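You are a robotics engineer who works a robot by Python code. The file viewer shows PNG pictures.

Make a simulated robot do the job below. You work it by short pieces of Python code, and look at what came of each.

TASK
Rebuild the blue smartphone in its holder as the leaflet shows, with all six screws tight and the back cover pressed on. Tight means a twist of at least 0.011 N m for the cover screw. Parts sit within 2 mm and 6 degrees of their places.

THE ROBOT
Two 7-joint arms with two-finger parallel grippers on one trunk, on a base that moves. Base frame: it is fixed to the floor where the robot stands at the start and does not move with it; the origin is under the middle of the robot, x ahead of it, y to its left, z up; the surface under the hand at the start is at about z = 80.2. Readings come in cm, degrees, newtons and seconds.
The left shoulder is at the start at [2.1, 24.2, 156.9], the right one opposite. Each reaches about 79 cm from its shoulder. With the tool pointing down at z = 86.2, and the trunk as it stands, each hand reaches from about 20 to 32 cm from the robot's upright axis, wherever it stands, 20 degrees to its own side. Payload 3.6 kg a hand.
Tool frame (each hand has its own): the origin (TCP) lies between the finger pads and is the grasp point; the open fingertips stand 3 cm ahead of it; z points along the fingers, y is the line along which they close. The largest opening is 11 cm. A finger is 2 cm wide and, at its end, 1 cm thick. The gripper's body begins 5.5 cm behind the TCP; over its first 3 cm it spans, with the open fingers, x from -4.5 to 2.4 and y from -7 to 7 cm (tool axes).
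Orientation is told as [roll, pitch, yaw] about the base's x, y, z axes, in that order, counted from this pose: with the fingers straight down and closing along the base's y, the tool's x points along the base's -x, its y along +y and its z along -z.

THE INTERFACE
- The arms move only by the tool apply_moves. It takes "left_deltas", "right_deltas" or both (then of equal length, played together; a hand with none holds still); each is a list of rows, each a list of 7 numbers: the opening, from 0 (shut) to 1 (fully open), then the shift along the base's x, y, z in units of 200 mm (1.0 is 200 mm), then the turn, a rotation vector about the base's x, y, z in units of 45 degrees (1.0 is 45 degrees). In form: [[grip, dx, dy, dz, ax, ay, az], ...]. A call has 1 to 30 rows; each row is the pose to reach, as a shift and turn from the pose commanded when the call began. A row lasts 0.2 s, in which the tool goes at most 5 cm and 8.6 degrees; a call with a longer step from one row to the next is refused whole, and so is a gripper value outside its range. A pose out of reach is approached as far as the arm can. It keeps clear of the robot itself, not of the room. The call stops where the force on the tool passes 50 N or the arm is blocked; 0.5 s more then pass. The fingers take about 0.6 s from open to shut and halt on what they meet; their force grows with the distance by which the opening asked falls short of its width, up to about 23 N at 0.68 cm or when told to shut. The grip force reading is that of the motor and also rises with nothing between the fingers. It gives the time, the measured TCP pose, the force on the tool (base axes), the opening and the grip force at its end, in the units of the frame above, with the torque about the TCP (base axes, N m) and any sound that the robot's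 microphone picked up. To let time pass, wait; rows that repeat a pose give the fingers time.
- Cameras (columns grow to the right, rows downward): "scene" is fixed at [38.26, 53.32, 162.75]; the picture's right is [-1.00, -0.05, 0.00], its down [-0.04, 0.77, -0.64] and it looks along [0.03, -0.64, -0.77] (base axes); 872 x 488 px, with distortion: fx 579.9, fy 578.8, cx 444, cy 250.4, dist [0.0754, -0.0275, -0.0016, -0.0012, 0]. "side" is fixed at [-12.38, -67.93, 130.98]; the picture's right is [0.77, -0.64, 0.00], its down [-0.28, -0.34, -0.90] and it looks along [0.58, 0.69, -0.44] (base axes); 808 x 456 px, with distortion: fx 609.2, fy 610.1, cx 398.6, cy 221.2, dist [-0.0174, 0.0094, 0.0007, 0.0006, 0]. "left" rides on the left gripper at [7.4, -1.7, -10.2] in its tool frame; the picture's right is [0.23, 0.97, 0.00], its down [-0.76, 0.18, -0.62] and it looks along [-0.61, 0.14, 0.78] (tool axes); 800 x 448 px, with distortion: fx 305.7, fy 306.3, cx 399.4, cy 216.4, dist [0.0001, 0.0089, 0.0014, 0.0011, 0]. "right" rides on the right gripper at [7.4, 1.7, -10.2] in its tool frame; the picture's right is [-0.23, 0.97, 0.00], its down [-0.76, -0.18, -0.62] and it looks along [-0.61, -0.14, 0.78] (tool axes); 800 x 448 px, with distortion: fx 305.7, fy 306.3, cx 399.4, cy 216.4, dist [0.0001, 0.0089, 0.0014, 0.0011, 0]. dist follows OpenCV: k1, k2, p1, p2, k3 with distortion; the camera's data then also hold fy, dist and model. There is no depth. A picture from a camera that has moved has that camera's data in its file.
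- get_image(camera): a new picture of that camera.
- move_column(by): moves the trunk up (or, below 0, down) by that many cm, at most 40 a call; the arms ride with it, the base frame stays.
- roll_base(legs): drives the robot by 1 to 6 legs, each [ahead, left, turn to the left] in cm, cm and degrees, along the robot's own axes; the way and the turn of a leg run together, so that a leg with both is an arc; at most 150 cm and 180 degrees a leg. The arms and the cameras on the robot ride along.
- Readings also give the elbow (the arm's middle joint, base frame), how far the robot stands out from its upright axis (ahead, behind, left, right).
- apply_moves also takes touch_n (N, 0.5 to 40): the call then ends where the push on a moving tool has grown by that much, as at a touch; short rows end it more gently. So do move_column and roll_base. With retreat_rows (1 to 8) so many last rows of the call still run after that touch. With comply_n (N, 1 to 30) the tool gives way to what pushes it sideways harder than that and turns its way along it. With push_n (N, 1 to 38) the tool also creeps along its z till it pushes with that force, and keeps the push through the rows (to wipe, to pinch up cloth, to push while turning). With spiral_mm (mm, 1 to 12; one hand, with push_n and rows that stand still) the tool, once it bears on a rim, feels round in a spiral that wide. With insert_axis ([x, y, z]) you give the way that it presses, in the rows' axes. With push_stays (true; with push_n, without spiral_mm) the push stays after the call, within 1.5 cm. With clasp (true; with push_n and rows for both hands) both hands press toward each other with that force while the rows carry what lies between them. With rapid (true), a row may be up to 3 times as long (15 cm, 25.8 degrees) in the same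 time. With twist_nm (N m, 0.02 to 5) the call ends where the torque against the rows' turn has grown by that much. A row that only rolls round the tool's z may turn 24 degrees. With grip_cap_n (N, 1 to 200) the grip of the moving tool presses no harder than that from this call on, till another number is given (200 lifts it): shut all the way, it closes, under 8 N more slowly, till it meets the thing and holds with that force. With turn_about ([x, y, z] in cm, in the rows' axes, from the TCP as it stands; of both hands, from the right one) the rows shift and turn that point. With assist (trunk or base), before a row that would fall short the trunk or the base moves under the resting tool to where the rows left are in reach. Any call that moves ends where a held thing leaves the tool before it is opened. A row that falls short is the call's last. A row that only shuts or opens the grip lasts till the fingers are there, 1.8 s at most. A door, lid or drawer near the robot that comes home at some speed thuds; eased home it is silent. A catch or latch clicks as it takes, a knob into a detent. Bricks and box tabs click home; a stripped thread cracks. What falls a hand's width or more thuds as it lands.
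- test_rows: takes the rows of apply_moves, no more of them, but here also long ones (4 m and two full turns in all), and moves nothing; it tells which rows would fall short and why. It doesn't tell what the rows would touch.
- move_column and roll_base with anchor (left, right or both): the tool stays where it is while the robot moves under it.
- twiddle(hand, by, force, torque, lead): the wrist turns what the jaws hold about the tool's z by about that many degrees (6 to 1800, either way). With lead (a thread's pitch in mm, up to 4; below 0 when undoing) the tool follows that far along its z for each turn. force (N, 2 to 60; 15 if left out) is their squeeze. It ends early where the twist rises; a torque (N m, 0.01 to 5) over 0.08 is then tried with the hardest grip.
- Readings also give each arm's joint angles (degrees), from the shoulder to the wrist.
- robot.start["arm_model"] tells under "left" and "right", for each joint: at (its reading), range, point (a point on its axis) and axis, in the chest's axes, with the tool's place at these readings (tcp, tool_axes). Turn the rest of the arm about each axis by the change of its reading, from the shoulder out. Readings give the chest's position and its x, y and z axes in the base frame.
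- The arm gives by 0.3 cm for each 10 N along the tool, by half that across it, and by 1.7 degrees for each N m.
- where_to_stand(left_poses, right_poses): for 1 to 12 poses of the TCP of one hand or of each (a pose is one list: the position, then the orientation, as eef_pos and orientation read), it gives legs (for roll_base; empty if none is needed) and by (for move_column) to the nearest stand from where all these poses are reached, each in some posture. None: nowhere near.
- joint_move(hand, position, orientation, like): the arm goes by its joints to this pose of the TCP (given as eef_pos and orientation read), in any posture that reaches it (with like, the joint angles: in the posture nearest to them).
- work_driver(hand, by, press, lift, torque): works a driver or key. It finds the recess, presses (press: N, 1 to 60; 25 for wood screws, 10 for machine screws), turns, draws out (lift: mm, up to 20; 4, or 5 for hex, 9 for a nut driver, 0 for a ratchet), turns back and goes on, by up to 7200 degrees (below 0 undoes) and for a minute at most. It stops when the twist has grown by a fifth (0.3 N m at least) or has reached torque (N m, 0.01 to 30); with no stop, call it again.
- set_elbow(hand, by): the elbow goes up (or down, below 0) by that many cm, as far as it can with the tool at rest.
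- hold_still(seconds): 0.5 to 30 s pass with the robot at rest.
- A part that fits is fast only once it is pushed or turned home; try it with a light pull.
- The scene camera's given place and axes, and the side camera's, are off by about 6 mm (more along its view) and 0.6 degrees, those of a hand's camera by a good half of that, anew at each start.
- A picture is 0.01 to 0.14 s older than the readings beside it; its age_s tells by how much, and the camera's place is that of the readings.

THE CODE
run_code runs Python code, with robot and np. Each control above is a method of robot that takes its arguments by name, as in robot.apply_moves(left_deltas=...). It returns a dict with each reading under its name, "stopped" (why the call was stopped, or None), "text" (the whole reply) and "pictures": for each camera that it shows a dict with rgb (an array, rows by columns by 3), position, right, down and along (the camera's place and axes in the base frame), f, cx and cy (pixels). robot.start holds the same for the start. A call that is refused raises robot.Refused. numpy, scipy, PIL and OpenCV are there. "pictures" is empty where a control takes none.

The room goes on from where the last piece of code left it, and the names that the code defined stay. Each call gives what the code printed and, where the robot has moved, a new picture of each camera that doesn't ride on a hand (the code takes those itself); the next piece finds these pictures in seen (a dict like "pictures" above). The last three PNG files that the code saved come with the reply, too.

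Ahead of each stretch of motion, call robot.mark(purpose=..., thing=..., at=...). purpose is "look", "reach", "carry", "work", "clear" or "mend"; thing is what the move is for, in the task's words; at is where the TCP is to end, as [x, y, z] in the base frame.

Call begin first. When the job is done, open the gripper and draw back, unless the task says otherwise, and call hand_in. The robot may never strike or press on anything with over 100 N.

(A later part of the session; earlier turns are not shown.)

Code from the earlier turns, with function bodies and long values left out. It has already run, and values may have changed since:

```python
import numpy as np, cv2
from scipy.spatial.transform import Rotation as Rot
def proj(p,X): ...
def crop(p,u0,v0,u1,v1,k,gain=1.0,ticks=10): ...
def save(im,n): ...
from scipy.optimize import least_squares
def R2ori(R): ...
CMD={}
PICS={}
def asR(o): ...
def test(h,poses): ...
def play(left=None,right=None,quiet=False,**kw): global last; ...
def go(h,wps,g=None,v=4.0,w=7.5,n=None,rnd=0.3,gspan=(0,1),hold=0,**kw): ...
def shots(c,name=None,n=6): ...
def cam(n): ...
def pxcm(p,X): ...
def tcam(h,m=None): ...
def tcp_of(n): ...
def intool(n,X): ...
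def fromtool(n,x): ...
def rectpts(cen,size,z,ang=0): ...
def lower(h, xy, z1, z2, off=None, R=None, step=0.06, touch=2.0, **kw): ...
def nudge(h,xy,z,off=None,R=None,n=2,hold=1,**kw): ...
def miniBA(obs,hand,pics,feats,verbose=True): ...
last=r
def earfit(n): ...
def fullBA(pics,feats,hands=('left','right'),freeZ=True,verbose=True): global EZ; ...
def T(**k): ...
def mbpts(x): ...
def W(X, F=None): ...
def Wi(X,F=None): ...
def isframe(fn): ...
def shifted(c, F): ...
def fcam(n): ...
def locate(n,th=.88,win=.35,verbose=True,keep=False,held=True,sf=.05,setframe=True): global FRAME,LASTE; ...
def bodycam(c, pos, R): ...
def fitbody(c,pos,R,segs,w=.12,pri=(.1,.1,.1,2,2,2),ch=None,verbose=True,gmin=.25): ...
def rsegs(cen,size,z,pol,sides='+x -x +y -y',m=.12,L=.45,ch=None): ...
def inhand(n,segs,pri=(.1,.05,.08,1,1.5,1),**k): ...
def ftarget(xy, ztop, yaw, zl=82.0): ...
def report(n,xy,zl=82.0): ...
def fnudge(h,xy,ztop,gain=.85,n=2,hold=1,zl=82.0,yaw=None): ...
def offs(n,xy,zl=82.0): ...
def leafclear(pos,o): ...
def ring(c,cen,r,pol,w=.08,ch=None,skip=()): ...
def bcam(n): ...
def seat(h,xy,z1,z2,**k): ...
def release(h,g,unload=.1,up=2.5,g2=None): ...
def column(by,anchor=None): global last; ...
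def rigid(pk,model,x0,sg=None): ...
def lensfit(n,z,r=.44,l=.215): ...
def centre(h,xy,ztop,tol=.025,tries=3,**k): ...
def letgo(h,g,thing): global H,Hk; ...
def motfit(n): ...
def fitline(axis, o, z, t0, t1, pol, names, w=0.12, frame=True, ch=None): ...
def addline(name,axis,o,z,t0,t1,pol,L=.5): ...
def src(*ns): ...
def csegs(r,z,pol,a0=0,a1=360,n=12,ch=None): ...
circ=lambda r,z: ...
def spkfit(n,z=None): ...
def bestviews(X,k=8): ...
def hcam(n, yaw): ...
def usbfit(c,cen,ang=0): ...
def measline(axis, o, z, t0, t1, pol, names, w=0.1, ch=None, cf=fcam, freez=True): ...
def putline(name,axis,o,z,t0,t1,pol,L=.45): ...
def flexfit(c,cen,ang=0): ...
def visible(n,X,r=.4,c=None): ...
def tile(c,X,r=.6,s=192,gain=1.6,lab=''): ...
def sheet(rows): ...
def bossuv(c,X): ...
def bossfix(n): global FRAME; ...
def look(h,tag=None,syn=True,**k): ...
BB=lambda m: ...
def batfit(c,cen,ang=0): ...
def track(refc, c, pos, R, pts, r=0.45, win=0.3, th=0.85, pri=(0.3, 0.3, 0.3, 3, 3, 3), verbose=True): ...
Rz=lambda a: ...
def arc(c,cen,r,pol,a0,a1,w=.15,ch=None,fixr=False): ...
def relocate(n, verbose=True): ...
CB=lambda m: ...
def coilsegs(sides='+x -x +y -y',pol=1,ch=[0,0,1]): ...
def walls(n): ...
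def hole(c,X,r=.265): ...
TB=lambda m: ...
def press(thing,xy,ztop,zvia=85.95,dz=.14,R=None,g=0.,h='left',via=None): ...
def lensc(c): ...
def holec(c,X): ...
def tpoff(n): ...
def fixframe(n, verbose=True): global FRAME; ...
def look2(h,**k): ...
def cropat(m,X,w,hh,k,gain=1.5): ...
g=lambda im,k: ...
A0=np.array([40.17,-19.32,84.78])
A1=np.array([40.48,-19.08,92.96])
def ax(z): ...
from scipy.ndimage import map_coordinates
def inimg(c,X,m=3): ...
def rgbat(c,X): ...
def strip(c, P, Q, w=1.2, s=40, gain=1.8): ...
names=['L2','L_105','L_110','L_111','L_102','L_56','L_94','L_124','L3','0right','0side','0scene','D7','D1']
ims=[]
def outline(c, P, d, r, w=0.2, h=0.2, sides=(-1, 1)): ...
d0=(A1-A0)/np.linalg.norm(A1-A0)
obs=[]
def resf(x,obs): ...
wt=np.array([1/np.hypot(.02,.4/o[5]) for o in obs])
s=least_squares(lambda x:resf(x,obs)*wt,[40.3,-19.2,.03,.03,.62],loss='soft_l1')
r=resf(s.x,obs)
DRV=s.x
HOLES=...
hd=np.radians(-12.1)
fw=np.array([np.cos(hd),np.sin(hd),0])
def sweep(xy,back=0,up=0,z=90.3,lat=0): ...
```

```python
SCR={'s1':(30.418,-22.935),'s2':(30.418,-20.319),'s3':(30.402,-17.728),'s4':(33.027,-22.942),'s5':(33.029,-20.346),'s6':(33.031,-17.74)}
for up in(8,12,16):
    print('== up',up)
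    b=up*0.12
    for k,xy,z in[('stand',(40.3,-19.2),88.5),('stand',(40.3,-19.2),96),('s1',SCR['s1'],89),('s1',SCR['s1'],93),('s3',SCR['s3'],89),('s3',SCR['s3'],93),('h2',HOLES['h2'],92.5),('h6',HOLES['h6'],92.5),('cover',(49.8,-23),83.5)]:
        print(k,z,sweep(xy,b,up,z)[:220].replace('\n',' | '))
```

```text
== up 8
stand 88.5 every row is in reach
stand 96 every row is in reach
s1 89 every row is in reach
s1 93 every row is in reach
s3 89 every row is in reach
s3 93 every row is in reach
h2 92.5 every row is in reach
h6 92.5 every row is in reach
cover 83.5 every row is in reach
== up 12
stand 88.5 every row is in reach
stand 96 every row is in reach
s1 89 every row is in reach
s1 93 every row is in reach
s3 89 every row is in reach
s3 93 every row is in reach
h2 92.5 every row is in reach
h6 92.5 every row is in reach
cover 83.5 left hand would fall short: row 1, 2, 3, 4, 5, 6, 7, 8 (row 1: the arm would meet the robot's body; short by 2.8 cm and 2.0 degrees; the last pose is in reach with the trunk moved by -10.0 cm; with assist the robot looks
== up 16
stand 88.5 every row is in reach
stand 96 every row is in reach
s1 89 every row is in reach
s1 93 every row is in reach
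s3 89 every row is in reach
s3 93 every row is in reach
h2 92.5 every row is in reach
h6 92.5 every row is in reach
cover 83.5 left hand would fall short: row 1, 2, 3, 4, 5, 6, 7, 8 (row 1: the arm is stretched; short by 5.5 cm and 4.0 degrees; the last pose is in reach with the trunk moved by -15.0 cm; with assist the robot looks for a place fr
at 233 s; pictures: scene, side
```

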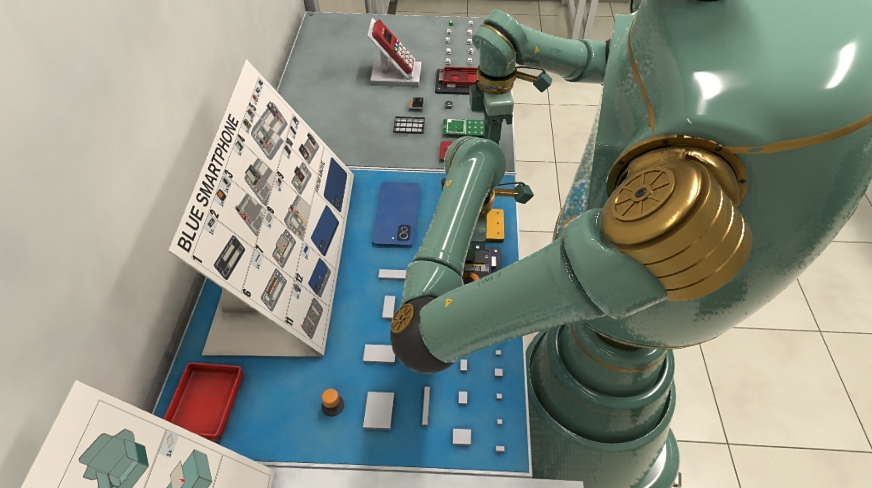

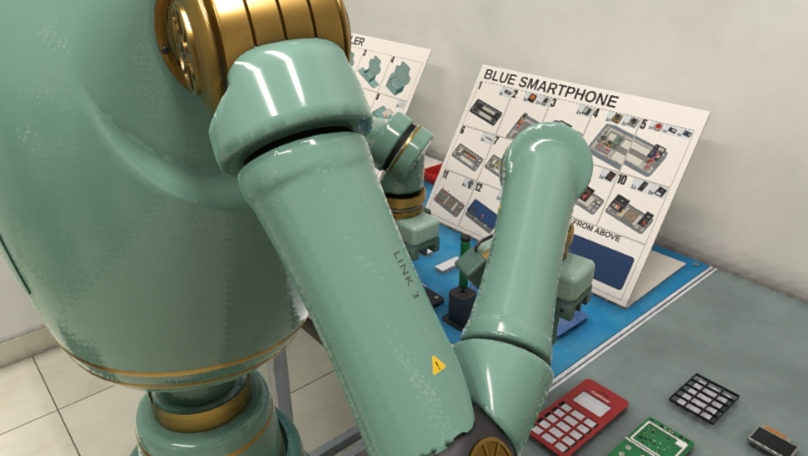

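```python
dD=np.array([DRV[2],DRV[3],1.]); dD/=np.linalg.norm(dD)
def axd(z): return np.array([DRV[0],DRV[1],88.])+dD*(z-88)/dD[2]
def Ralong(d,yaw):
    # tool z = -d, with the given yaw
    v=np.cross([0,0,1.],d); return Rot.from_rotvec(v/ (np.linalg.norm(v)+1e-12)*np.arcsin(np.linalg.norm(v))).as_matrix()@asR(yaw)
RD=Ralong(dD,0); print(R2ori(RD),RD[:,2],axd(88.5))
robot.mark(purpose='reach',thing='screwdriver',at=axd(88.5).round(2).tolist())
r=column(7)
print(last['text'] if isinstance(last,dict) else r)
print(CMD)
```

```text
[-1.07718143  1.10168338 -0.01035665] [-0.01922682 -0.01879578 -0.99963846] [ 40.33604117 -19.18591846  88.5       ]
  left t 234.6 pos [35.86, -11.31, 92.23] ori [0.1, 0.0, 0.0] F [-0.9, -0.6, 0.5] gap 0.02 gF 0.0 q [68, 11, -102, 107, 91, -99, 144]
  right t 234.6 pos [32.15, -36.13, 98.01] ori [0.2, 0.4, 10.2] F [-1.3, -0.2, 0.9] gap 3.32 gF 0.1 q [9, 36, -18, 132, 148, 164, 125]
[9.82, -4.8, 130.81] [44.66, 15.49, 116.48] [7.93, -47.12, 105.52]
time_s: 234.6
left_eef_pos: [35.86, -11.31, 92.23]
left_orientation: [0.1, 0.0, 0.0]
left_force: [-0.9, -0.6, 0.5]
left_ft_torque: [-0.01, 0.03, 0.02]
left_finger_gap: 0.02
left_grip_force: 0.0
left_joint angles: [67.8, 11.0, -102.4, 107.4, 90.9, -99.1, 143.8]
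left_elbow: [44.66, 15.49, 116.48]
right_eef_pos: [32.15, -36.13, 98.01]
right_orientation: [0.2, 0.4, 10.2]
right_force: [-1.3, -0.2, 0.9]
right_ft_torque: [0.01, -0.03, -0.03]
right_finger_gap: 3.32
right_grip_force: 0.1
right_joint angles: [9.1, 36.2, -18.0, 131.8, 147.8, 164.1, 124.6]
right_elbow: [7.93, -47.12, 105.52]
trunk travel left (down, up): [-42.2, 34.2]
robot x, y, heading: [7.84, -4.17, -12.1]
stands out: [39.0, 31.4, 33.3, 49.2]
chest position: [9.82, -4.8, 130.81]
chest axes: [[0.9758, -0.2098, -0.0616], [0.2102, 0.9776, 0.0002], [0.0602, -0.0131, 0.9981]]
{'left': (array([ 35.86, -11.31,  92.23]), array([[-1.        ,  0.        ,  0.        ],
       [ 0.        ,  0.99999848,  0.00174533],
       [ 0.        ,  0.00174533, -0.99999848]])), 'right': (array([ 32.15, -36.13,  98.01]), array([[-0.98417162, -0.17705968, -0.00748902],
       [-0.17708042,  0.98419393,  0.00219922],
       [ 0.00698126,  0.00349057, -0.99996954]]))}
at 235 s; pictures: scene, side
```

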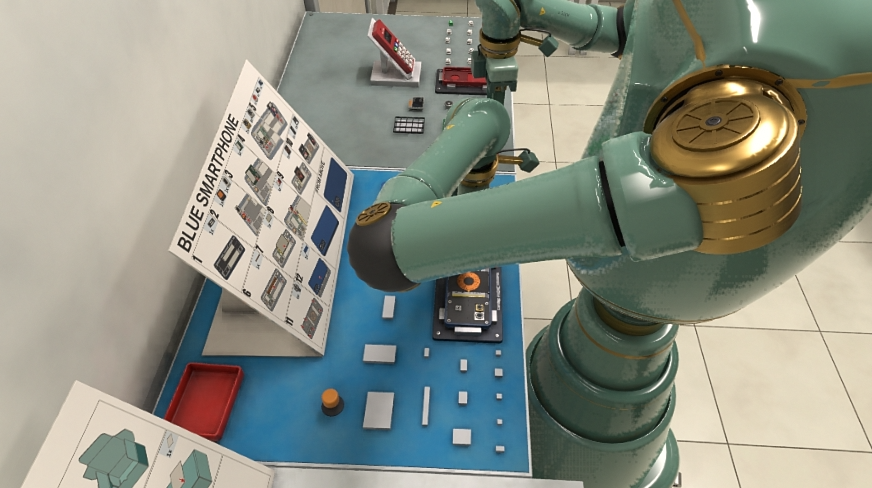

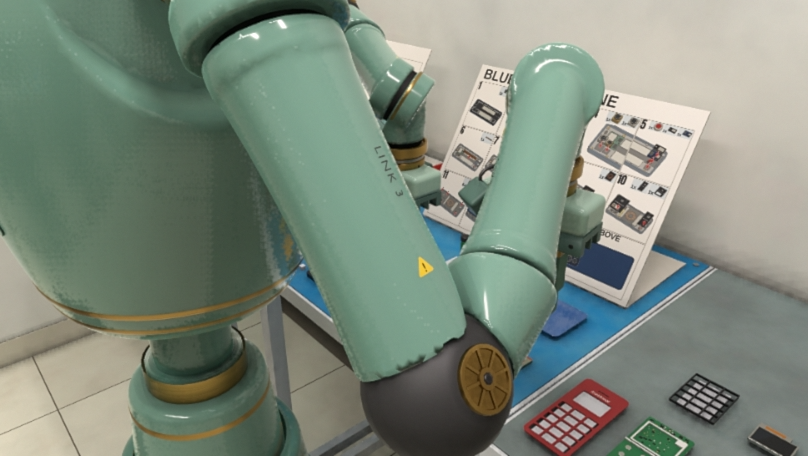

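```python
n=look2('left')
PG=axd(88.5)
print(test('left',[([36.6,-19.0,89.8],RD),(PG,RD)]))
go('left',[([36.6,-19.0,89.8],RD),(PG,RD)],g=0.27,v=3.0,grip_cap_n=200)
n=look2('left')
p,R=tcp_of(n); print('axis pts in tool',intool(n,np.array([axd(z) for z in(81,85.5,88.5,92.9)])).round(3))
save(crop(PICS[n],200,60,600,300,3,1.8,20),'a.png')
```

```text
L_128 TCP [ 35.78  -11.229  92.258] [0.25, 0.03, -0.04] read [ 35.86 -11.31  92.23] cmd [ 35.86 -11.31  92.23] feat 23+0 med 0.19 max 0.88
   frame [ 0.041 -0.013] 2
every row is in reach
  left t 236.5 pos [40.41, -19.13, 88.49] ori [-1.2, 1.1, 0.0] F [-0.2, -0.8, 0.6] gap 3.02 gF 0.1 q [63, -1, -98, 80, 89, -92, 126]
  >> left joints allow a turn about the tool's z of: [290.0, -40.0]
L_129 TCP [ 40.248 -19.098  88.508] [-1.17, 1.18, 0.05] read [ 40.41 -19.13  88.49] cmd [ 40.34 -19.19  88.5 ] feat 11+0 med 0.29 max 0.98
   frame [ 0.033 -0.016] 2
axis pts in tool [[-0.099 -0.075  7.511]
 [-0.092 -0.082  3.009]
 [-0.088 -0.088  0.008]
 [-0.082 -0.095 -4.393]]
at 236 s; pictures: scene, side, a.png
```

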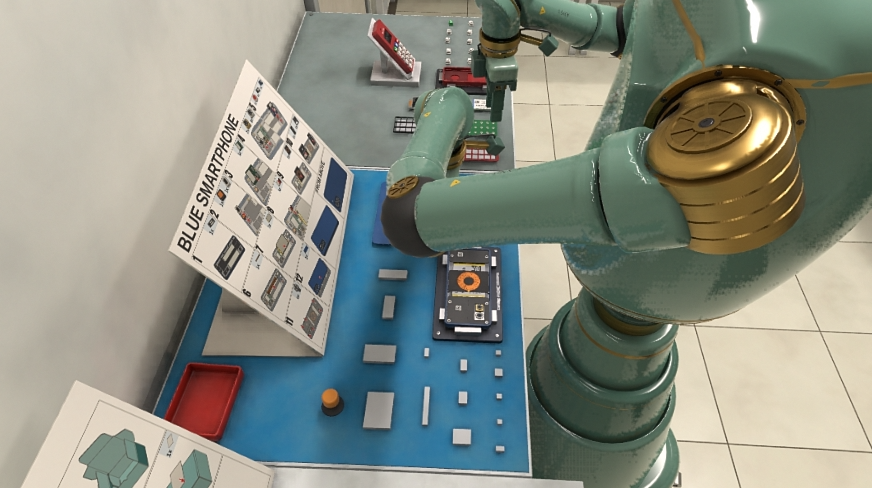

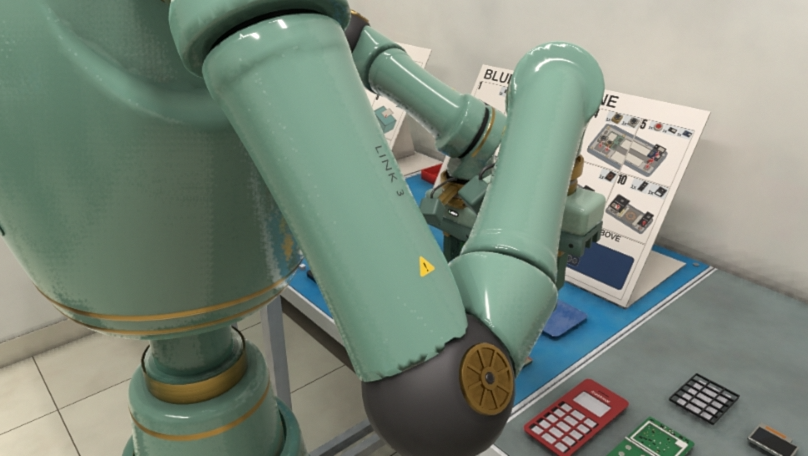

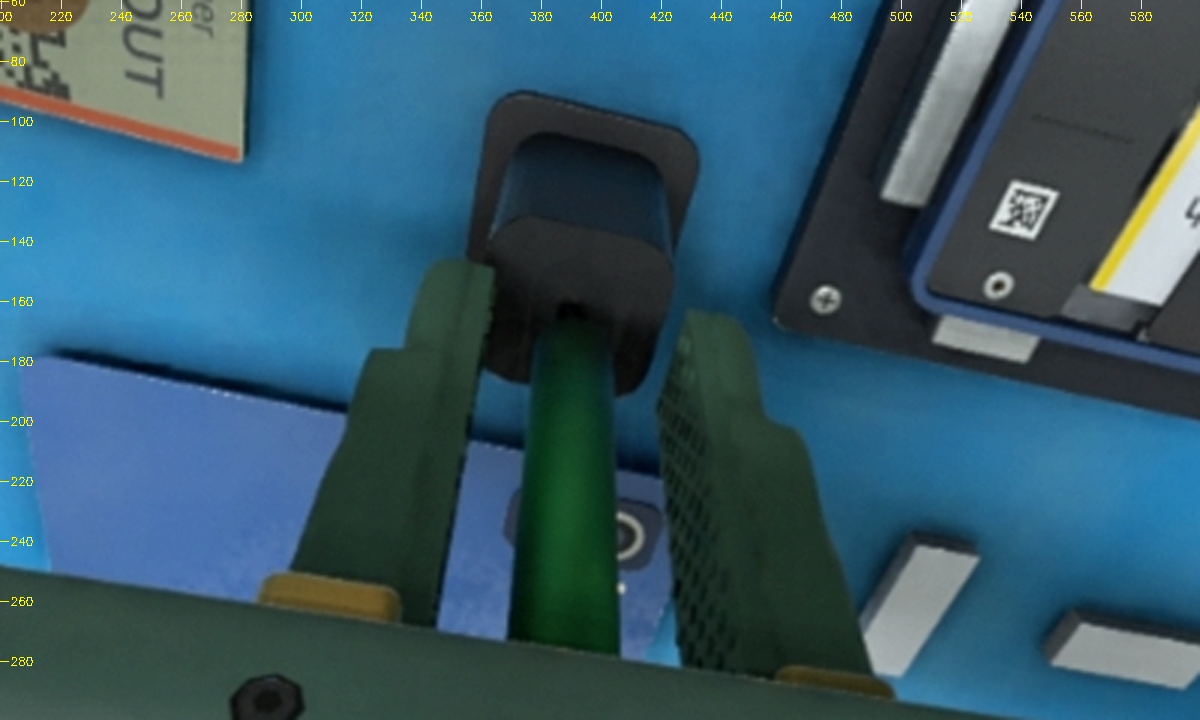

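```python
def drvfit(n,zs,P=None,d=None,r=0.616):
    c=cam(n); out=[]
    for z in zs:
        o=outline(c,axd(z),dD,r)
        if len(o)==2: out.append((z,)+tuple(((o[0][0]+o[1][0])/2-axd(z)).round(3))+(round(np.linalg.norm(o[0][0]-o[1][0]),3),))
    return np.array(out)
print(drvfit(n,np.arange(86.5,91,.5)))
p,R=CMD['left']
go('left',[(p+(PG-p)*np.array([.75,.75,0]),R)],g=0.17,n=3)
n=look2('left')
print('axis pts in tool',intool(n,np.array([axd(z) for z in(81,85.5,88.5,92.9)])).round(3))
print(drvfit(n,np.arange(86.5,91,.5)))
save(crop(PICS[n],300,80,500,300,4,2.2,20),'a.png')
```

```text
[[86.5   -0.001  0.007 -0.     1.327]
 [87.     0.004 -0.025  0.     1.182]
 [87.5   -0.004  0.02  -0.     1.242]
 [88.    -0.005  0.03  -0.     1.182]
 [88.5   -0.006  0.032 -0.     1.277]
 [89.    -0.002  0.012 -0.     1.267]
 [89.5    0.009 -0.047  0.001  1.397]
 [90.     0.012 -0.064  0.001  1.432]
 [90.5   -0.002  0.012 -0.     1.277]]
  left t 237.6 pos [40.41, -19.34, 88.45] ori [-1.2, 1.1, 0.1] F [0.0, 0.7, -0.1] gap 1.89 gF 0.0 q [63, -2, -98, 79, 89, -92, 125]
  >> left joints allow a turn about the tool's z of: [290.0, -40.0]
L_130 TCP [ 40.344 -19.253  88.482] [-1.15, 1.19, 0.06] read [ 40.41 -19.34  88.45] cmd [ 40.31 -19.16  88.51] feat 11+0 med 0.30 max 0.93
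   frame [ 0.029 -0.02 ] 2
axis pts in tool [[-0.004  0.076  7.484]
 [ 0.003  0.07   2.982]
 [ 0.008  0.066 -0.019]
 [ 0.015  0.06  -4.421]]
[[86.5   -0.002  0.01  -0.     1.322]
 [87.     0.015 -0.071  0.001  1.087]
 [87.5   -0.002  0.01  -0.     1.242]
 [88.     0.011 -0.054  0.001  1.062]
 [88.5   -0.002  0.01  -0.     1.242]
 [89.    -0.002  0.007 -0.     1.257]
 [89.5    0.016 -0.076  0.001  1.087]
 [90.    -0.001  0.002 -0.     1.267]
 [90.5   -0.012  0.059 -0.001  1.372]]
at 238 s; pictures: scene, side, a.png
```

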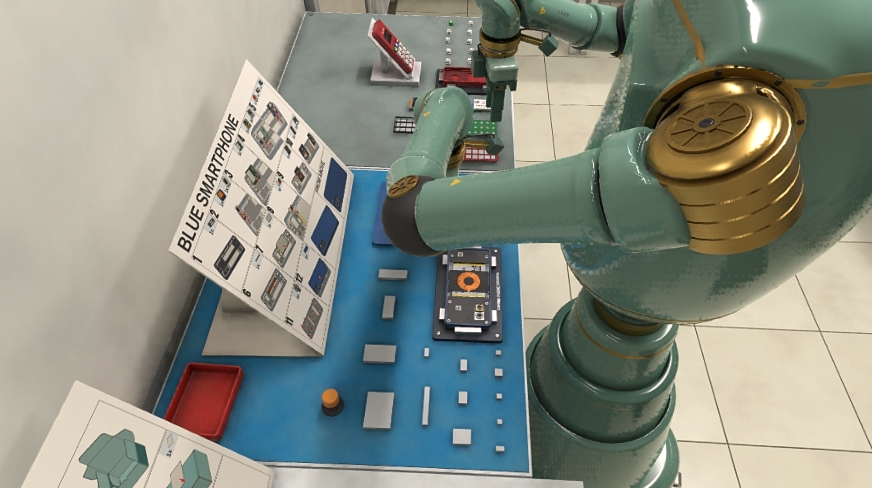

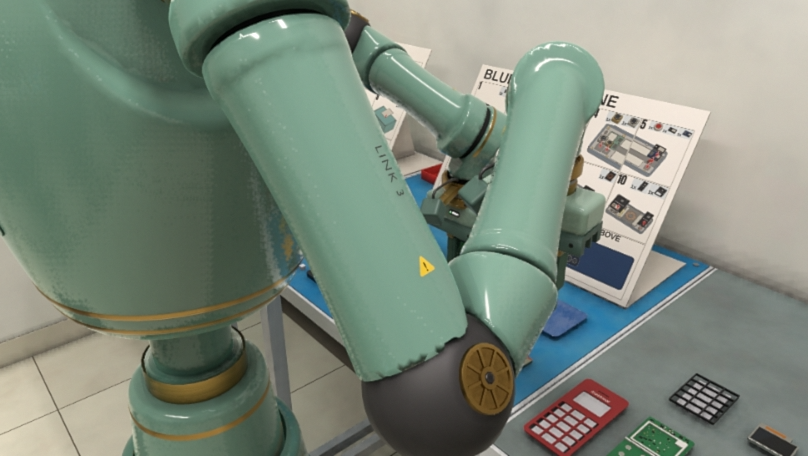

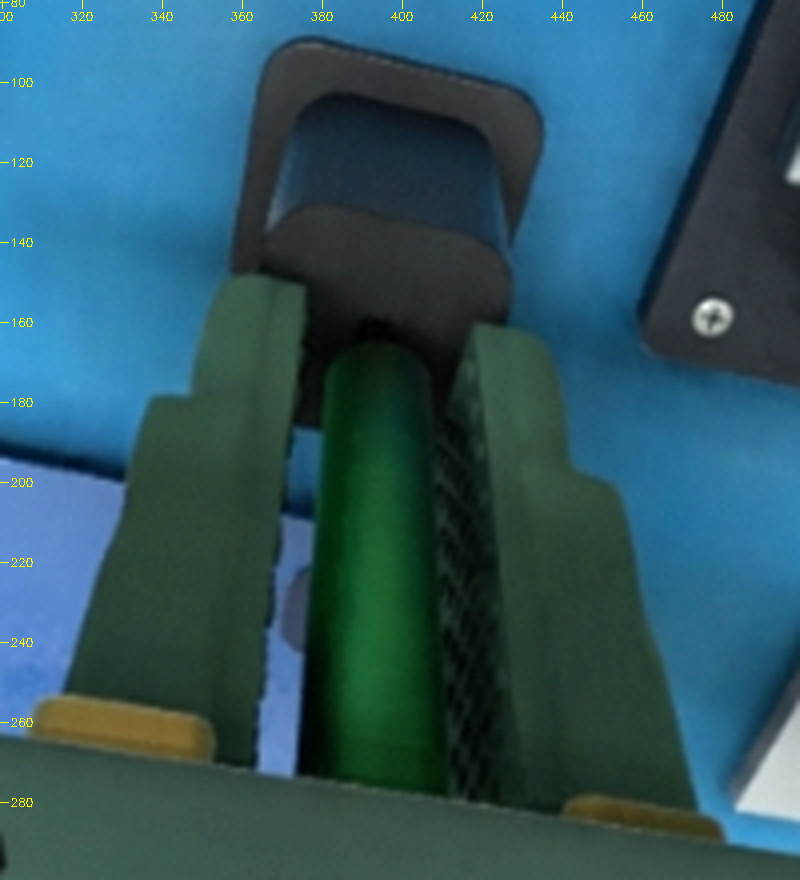

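```python
p,R=CMD['left']
r=play(left=[(p,R,0.0)]*4,grip_cap_n=200)
n=look2('left')
print(r['text'])
print('axis pts in tool',intool(n,np.array([axd(z) for z in(81,85.5,88.5,92.9)])).round(3))
save(crop(PICS[n],300,80,500,300,4,2.2,20),'a.png')
NG=n
```

```text
left t 238.8 pos [40.31, -19.22, 88.49] ori [-1.1, 1.3, 0.2] F [-0.4, -0.1, 0.2] gap 1.26 gF 22.6 q [63, -2, -98, 79, 90, -92, 125]
  >> left_mean force: [-0.27, -0.19, -0.02]
  >> right_mean force: [-0.05, 0.09, -0.01]
  >> left joints allow a turn about the tool's z of: [290.0, -40.0]
L_131 TCP [ 40.354 -19.19   88.535] [-1.13, 1.26, 0.07] read [ 40.31 -19.22  88.49] cmd [ 40.34 -19.25  88.48] feat 11+0 med 0.34 max 0.87
   frame [ 0.028 -0.018] 2
time_s: 238.8
left_eef_pos: [40.31, -19.22, 88.49]
left_orientation: [-1.1, 1.3, 0.2]
left_force: [-0.4, -0.1, 0.2]
left_mean force: [-0.27, -0.19, -0.02]
left_ft_torque: [0.01, 0.02, 0.0]
left_finger_gap: 1.26
left_grip_force: 22.6
left_joint angles: [63.1, -1.5, -97.7, 79.1, 89.5, -92.3, 125.2]
left_elbow: [42.21, 9.35, 114.47]
right_eef_pos: [32.0, -36.07, 98.04]
right_orientation: [0.2, 0.3, 10.2]
right_force: [0.2, 0.2, -0.5]
right_mean force: [-0.05, 0.09, -0.01]
right_ft_torque: [-0.01, 0.02, 0.0]
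right_finger_gap: 3.32
right_grip_force: 0.1
right_joint angles: [9.1, 36.3, -18.0, 131.9, 147.9, 164.1, 124.6]
right_elbow: [7.93, -47.12, 105.52]
left joints allow a turn about the tool's z of: [290.0, -40.0]
trunk travel left (down, up): [-42.2, 34.2]
robot x, y, heading: [7.84, -4.17, -12.1]
stands out: [41.2, 31.4, 29.6, 49.3]
chest position: [9.8, -4.85, 130.84]
chest axes: [[0.9758, -0.2099, -0.0611], [0.2103, 0.9776, 0.0002], [0.0597, -0.013, 0.9981]]
axis pts in tool [[-0.003  0.012  7.538]
 [ 0.009  0.008  3.037]
 [ 0.017  0.005  0.036]
 [ 0.029  0.    -4.366]]
at 239 s; pictures: scene, side, a.png
```

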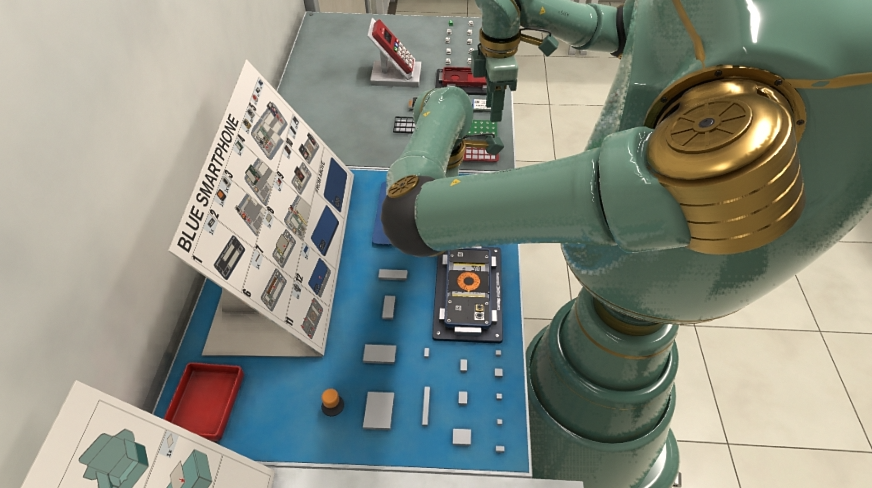

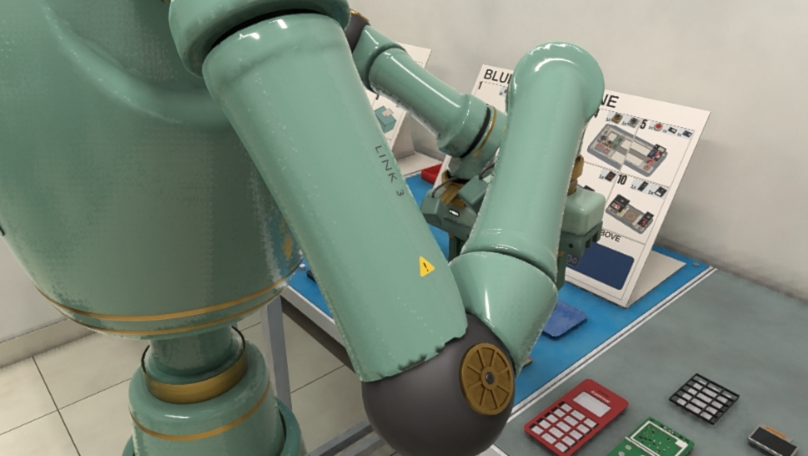

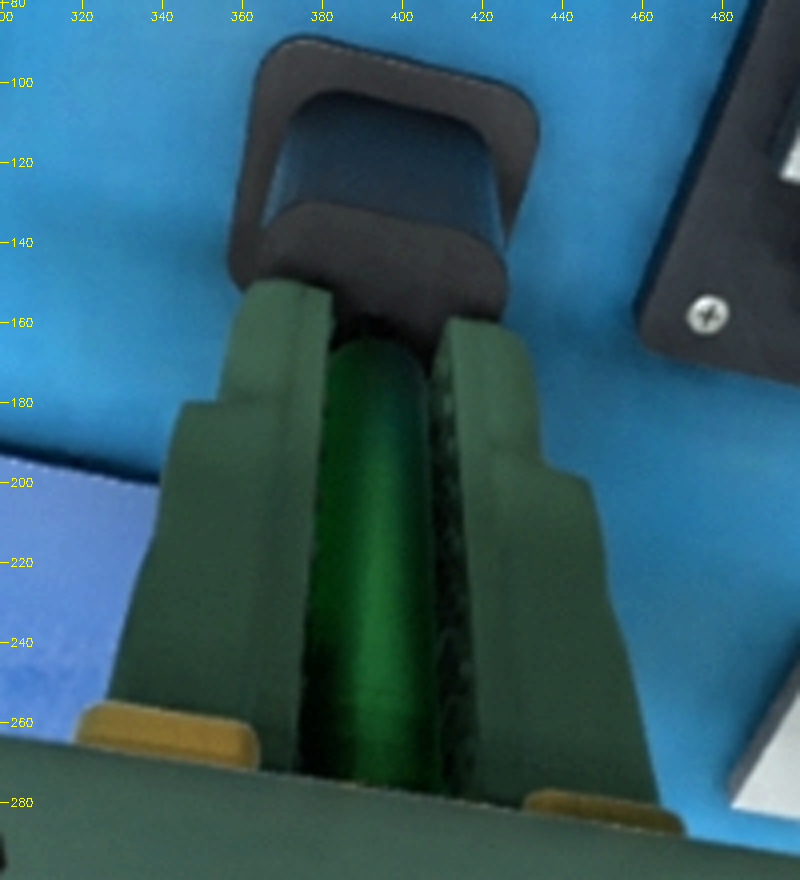

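```python
robot.mark(purpose='carry',thing='screwdriver to the first screw',at=[33.03,-17.74,91.3])
p,R=CMD['left']
PSTAND=(p.copy(),R.copy())
R0d=asR(0)
wp=[(p+dD*6.2,R),([36.3,-18.4,94.3],R0d),([33.03,-17.74,91.3],R0d)]
r=go('left',wp,v=2.6,rnd=0.2)
n=look2('left')
save(crop(PICS[n],300,40,500,200,6,1.8,10),'a.png')
```

```text
left t 241.0 pos [33.05, -17.89, 91.37] ori [-0.3, 0.0, 0.1] F [-0.1, 0.1, 0.1] gap 1.26 gF 23.1 q [66, -2, -103, 96, 91, -98, 145]
  >> left joints allow a turn about the tool's z of: [310.0, -20.0]
L_132 TCP [ 33.003 -17.826  91.375] [-0.33, 0.03, 0.07] read [ 33.05 -17.89  91.37] cmd [ 33.03 -17.74  91.3 ] feat 16+0 med 0.18 max 0.86
   frame [ 0.044 -0.012] 2
at 241 s; pictures: scene, side, a.png
```

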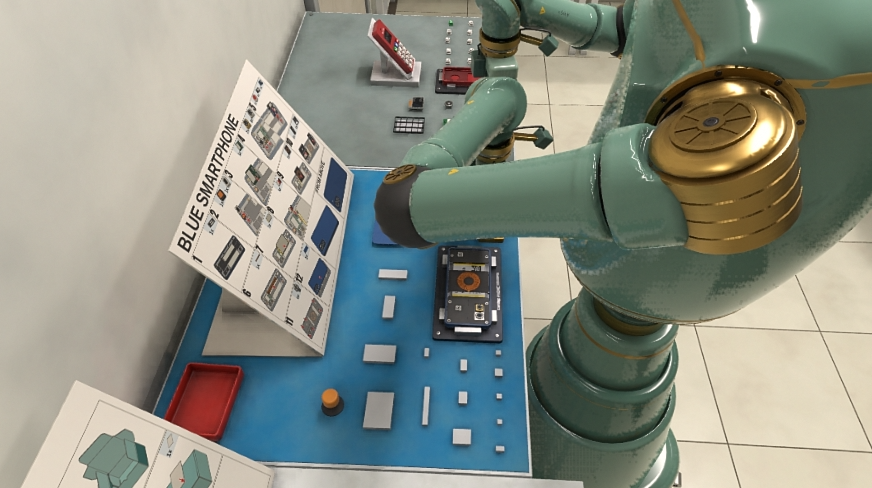

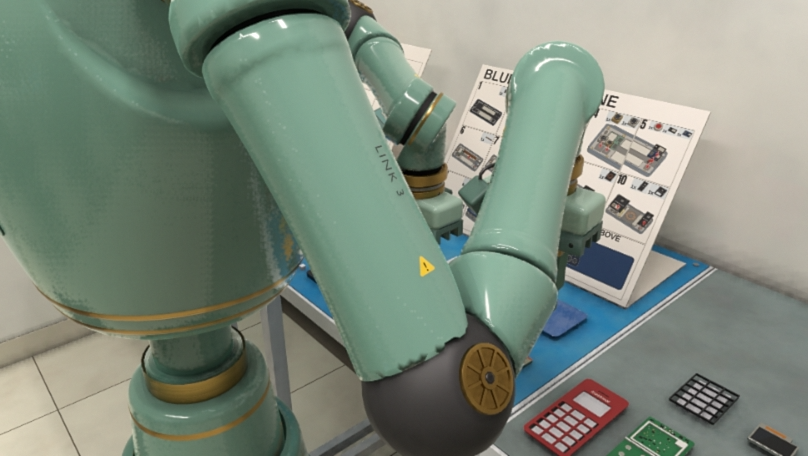

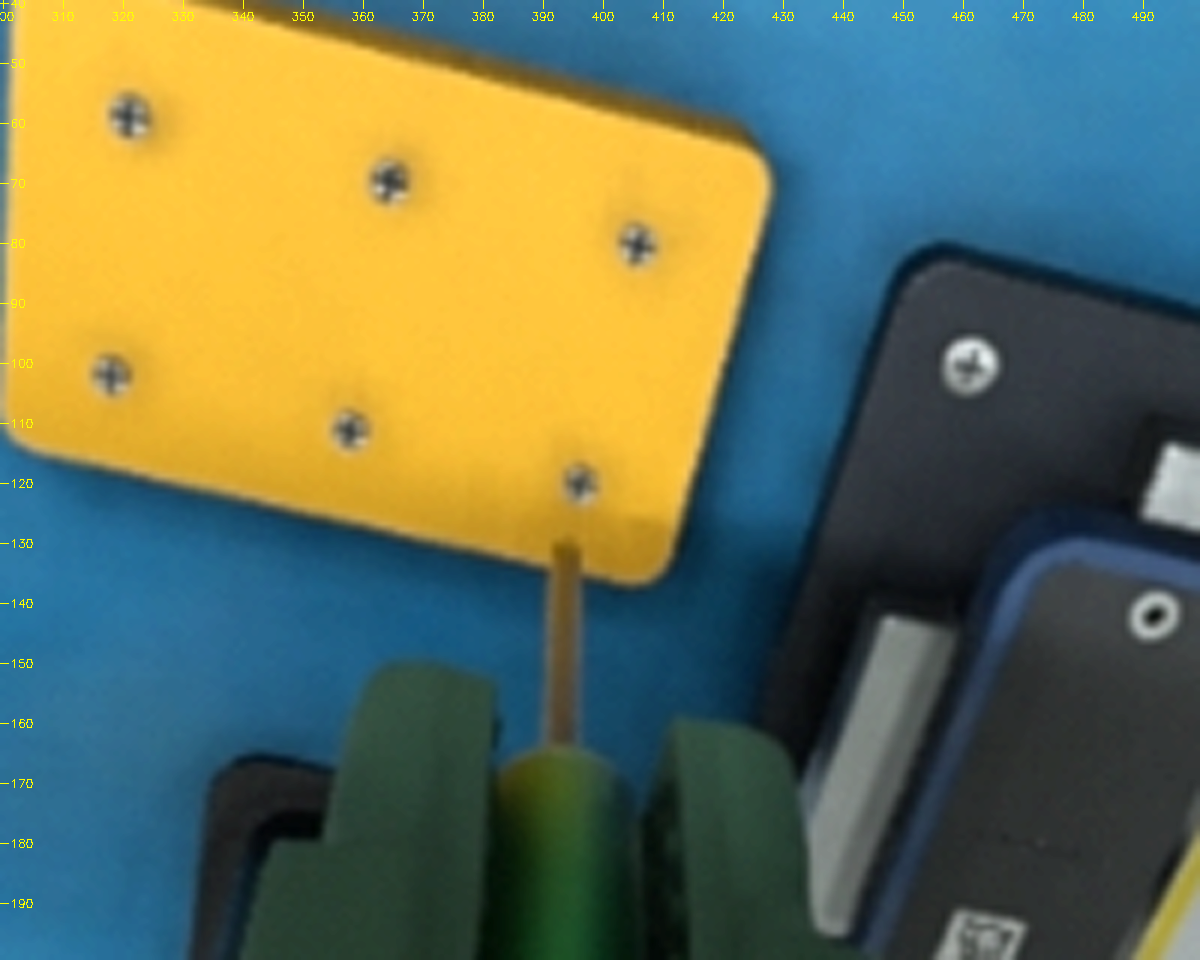

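```python
p_=shots('left','tmp',12); 
tc=tcam('left'); 
for z in(3.5,6,7,7.5,7.8,8,8.2): print(z,proj(tc,np.array([0,0,z])).round(2))
c=cam(n); c2=dict(c); c2['rgb']=p_['rgb']
a=crop(p_,380,110,410,150,20,1.8,5)
pr=look('right',syn=False)
X=fromtool(n,[0,0,7.3])
print(proj(cam(pr),X), pxcm(cam(pr),X))
b=cropat(pr,X,15,20,20,1.2)
save(np.hstack([a,b[:a.shape[0]]]),'a.png')
save(PICS[pr]['rgb'],'b.png')
```

```text
3.5 [392.73 168.03]
6 [393.31 145.99]
7 [393.51 138.49]
7.5 [393.61 134.98]
7.8 [393.66 132.94]
8 [393.7  131.61]
8.2 [393.73 130.3 ]
R_133 TCP [ 32.09  -36.022  98.063] [0.28, 0.19, 10.17] read [ 32.01 -36.07  98.04] cmd [ 32.15 -36.13  98.01] feat 7+0 med 0.43 max 1.02
[635.63075324  94.78887459] 13.253842492016688
at 241 s; pictures: a.png, b.png
```

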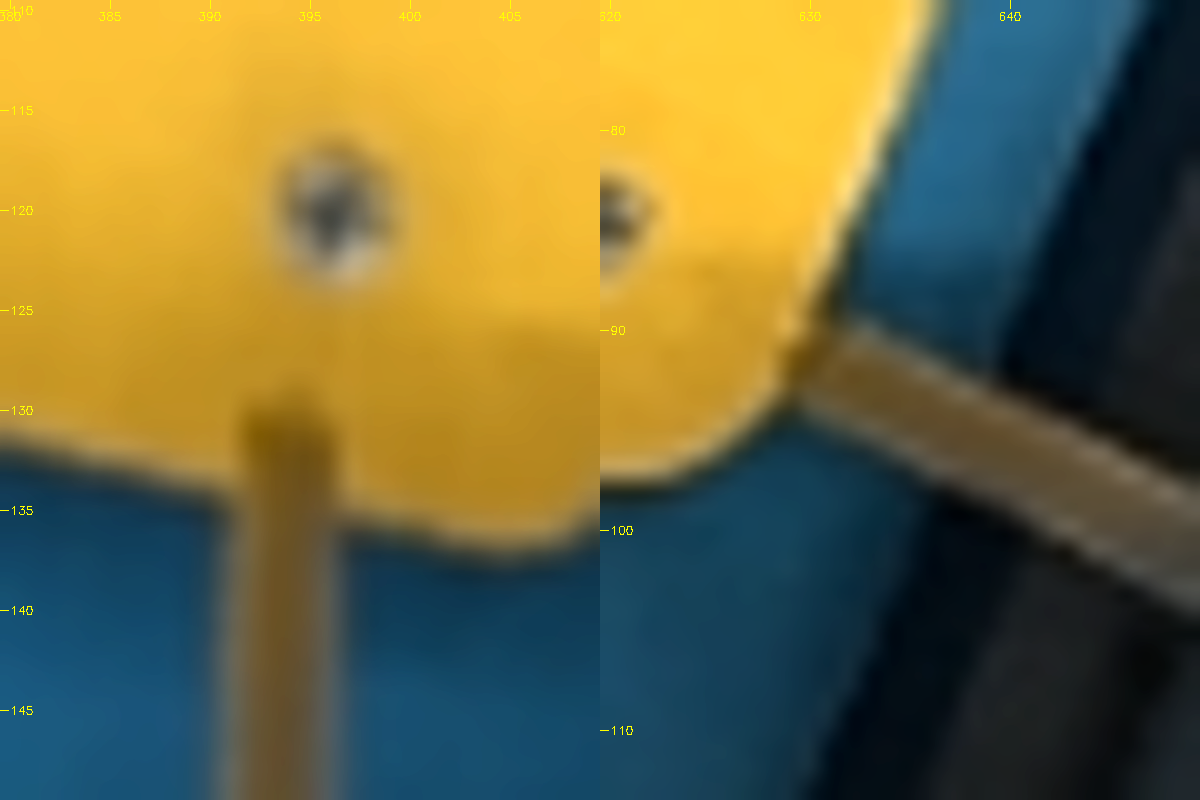

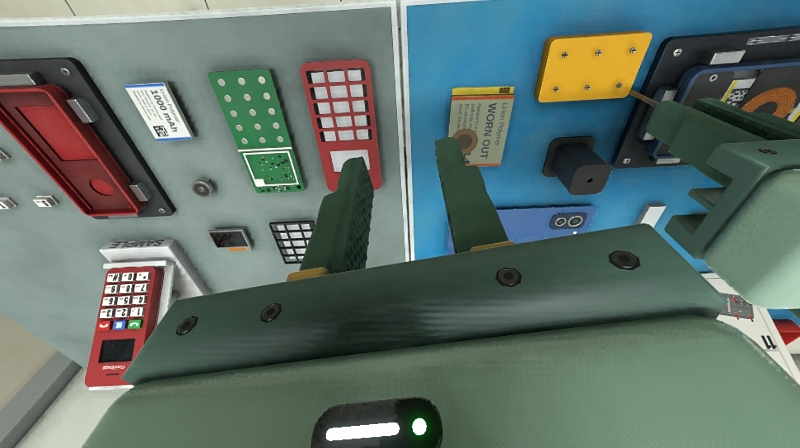

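```python
def shaftline(c,n_left,zs=np.arange(4.6,7.7,.3),r=0.155):
    p,R=tcp_of(n_left); out=[]
    for z in zs:
        P=p+R[:,2]*z; o=outline(c,P,-R[:,2],r,w=0.12,h=0.12)
        if len(o)==2:
            m=(o[0][0]+o[1][0])/2-P; out.append(np.r_[z,(m@R)[:2],np.linalg.norm(o[0][0]-o[1][0])])
    return np.array(out).round(3)
print(shaftline(c2,n)); print(shaftline(cam(pr),n,np.arange(5.8,7.7,.3)))
def headc(c,xy,z=81.40,R_=0.33):
    xy=np.array(xy[:2],float)
    for it in range(3):
        u=np.arange(-.5,.5,.02); U,V=np.meshgrid(u,u); X=np.stack([U+xy[0],V+xy[1],np.full_like(U,z)],-1)
        im=rgbat(c,X.reshape(-1,3)).reshape(U.shape+(3,)); s=(im[...,0]-im[...,2])/(im[...,0]+5); rr=np.hypot(U,V)
        bg=np.median(s[(rr>.33)&(rr<.45)]); w=np.clip((bg-s)/bg-0.15,0,.6)*(rr<R_)
        xy=xy+np.array([(w*U).sum(),(w*V).sum()])/w.sum()
    return xy
for k,v in SCR.items(): print(k,(headc(c2,v)-v).round(3),(headc(cam(pr),v)-v).round(3))
```

```text
[[ 4.6   -0.003 -0.015  0.29 ]
 [ 4.9    0.001  0.007  0.325]
 [ 5.2    0.001  0.007  0.325]
 [ 5.5    0.001  0.007  0.345]
 [ 5.8    0.001  0.007  0.345]
 [ 6.1    0.002  0.01   0.35 ]
 [ 6.4    0.001  0.005  0.36 ]
 [ 6.7    0.001  0.005  0.37 ]
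 [ 7.     0.     0.002  0.365]
 [ 7.3    0.     0.     0.35 ]
 [ 7.6   -0.003 -0.015  0.37 ]]
[[5.8   0.025 0.011 0.345]
 [6.1   0.027 0.013 0.33 ]
 [6.4   0.032 0.015 0.33 ]
 [6.7   0.039 0.018 0.325]
 [7.    0.034 0.016 0.335]
 [7.3   0.034 0.016 0.335]
 [7.6   0.036 0.017 0.34 ]]
s1 [-0.019 -0.02 ] [-0.02   0.117]
s2 [-0.019 -0.015] [-0.015  0.111]
s3 [0.002 0.017] [-0.     0.148]
s4 [ 0.002 -0.022] [-0.005  0.106]
s5 [-0.005  0.003] [-0.004  0.123]
s6 [0.009 0.022] [-0.016  0.15 ]
at 241 s; pictures: none, as the robot has not moved
```

```python
TIP=np.array([0.0,0.005,8.2])
def tipw(n): return fromtool(n,TIP)
def tcpfor(X,R): return np.asarray(X,float)-R@TIP
robot.mark(purpose='reach',thing='first screw, with the driver tip',at=[33.04,-17.72,89.6])
S=np.r_[headc(c2,SCR['s6']),81.46]
go('left',[(tcpfor(S+[0,0,.5],R0d),R0d)],n=3)
def both(S,zhead=81.42):
    n=look2('left'); pr=look('right',syn=False)
    hl=headc(cam(n),S,zhead); hr=headc(cam(pr),S,zhead)
    p,R=tcp_of(n); t=tipw(n); axp=t+R[:,2]*(zhead-t[2])/R[2,2]
    nn=np.cross(cam(pr)['position']-S,[0,0,1.]); nn/=np.linalg.norm(nn)
    sl=shaftline(cam(pr),n,np.arange(5.8,7.7,.3)); so=np.median(sl[:,1:3],0)@R[:2,:2].T
    print('tip',t.round(3),'head(L)',hl.round(3),'head-axis L',(hl-axp[:2]).round(3),'| along right normal',nn.round(2),': L says %.3f, R says %.3f'%((hl-axp[:2])@nn[:2],(hr-axp[:2]-so)@nn[:2]))
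    save(np.hstack([cropat(n,S,15,20,20,1.8),cropat(pr,S,15,20,20,1.2)]),'a.png')
    return n,pr,hl-axp[:2]
n,pr,e=both(S)
```

```text
left t 241.8 pos [32.98, -17.55, 90.14] ori [0.1, -0.3, -0.3] F [-0.1, -0.7, 0.1] gap 1.26 gF 22.8 q [65, -2, -104, 95, 89, -97, 144]
  >> left joints allow a turn about the tool's z of: [310.0, -30.0]
L_134 TCP [ 33.045 -17.533  90.151] [0.07, -0.31, -0.32] read [ 32.98 -17.55  90.14] cmd [ 33.04 -17.72  90.16] feat 13+0 med 0.25 max 0.83
   frame [ 0.04  -0.016] 2
R_135 TCP [ 32.09  -36.009  98.063] [0.28, 0.2, 10.16] read [ 32.01 -36.05  98.04] cmd [ 32.15 -36.13  98.01] feat 8+0 med 0.55 max 0.97
tip [ 33.09  -17.518  81.951] head(L) [ 33.028 -17.719] head-axis L [-0.064 -0.202] | along right normal [-0.91  0.42  0.  ] : L says -0.026, R says -0.029
at 242 s; pictures: scene, side, a.png
```

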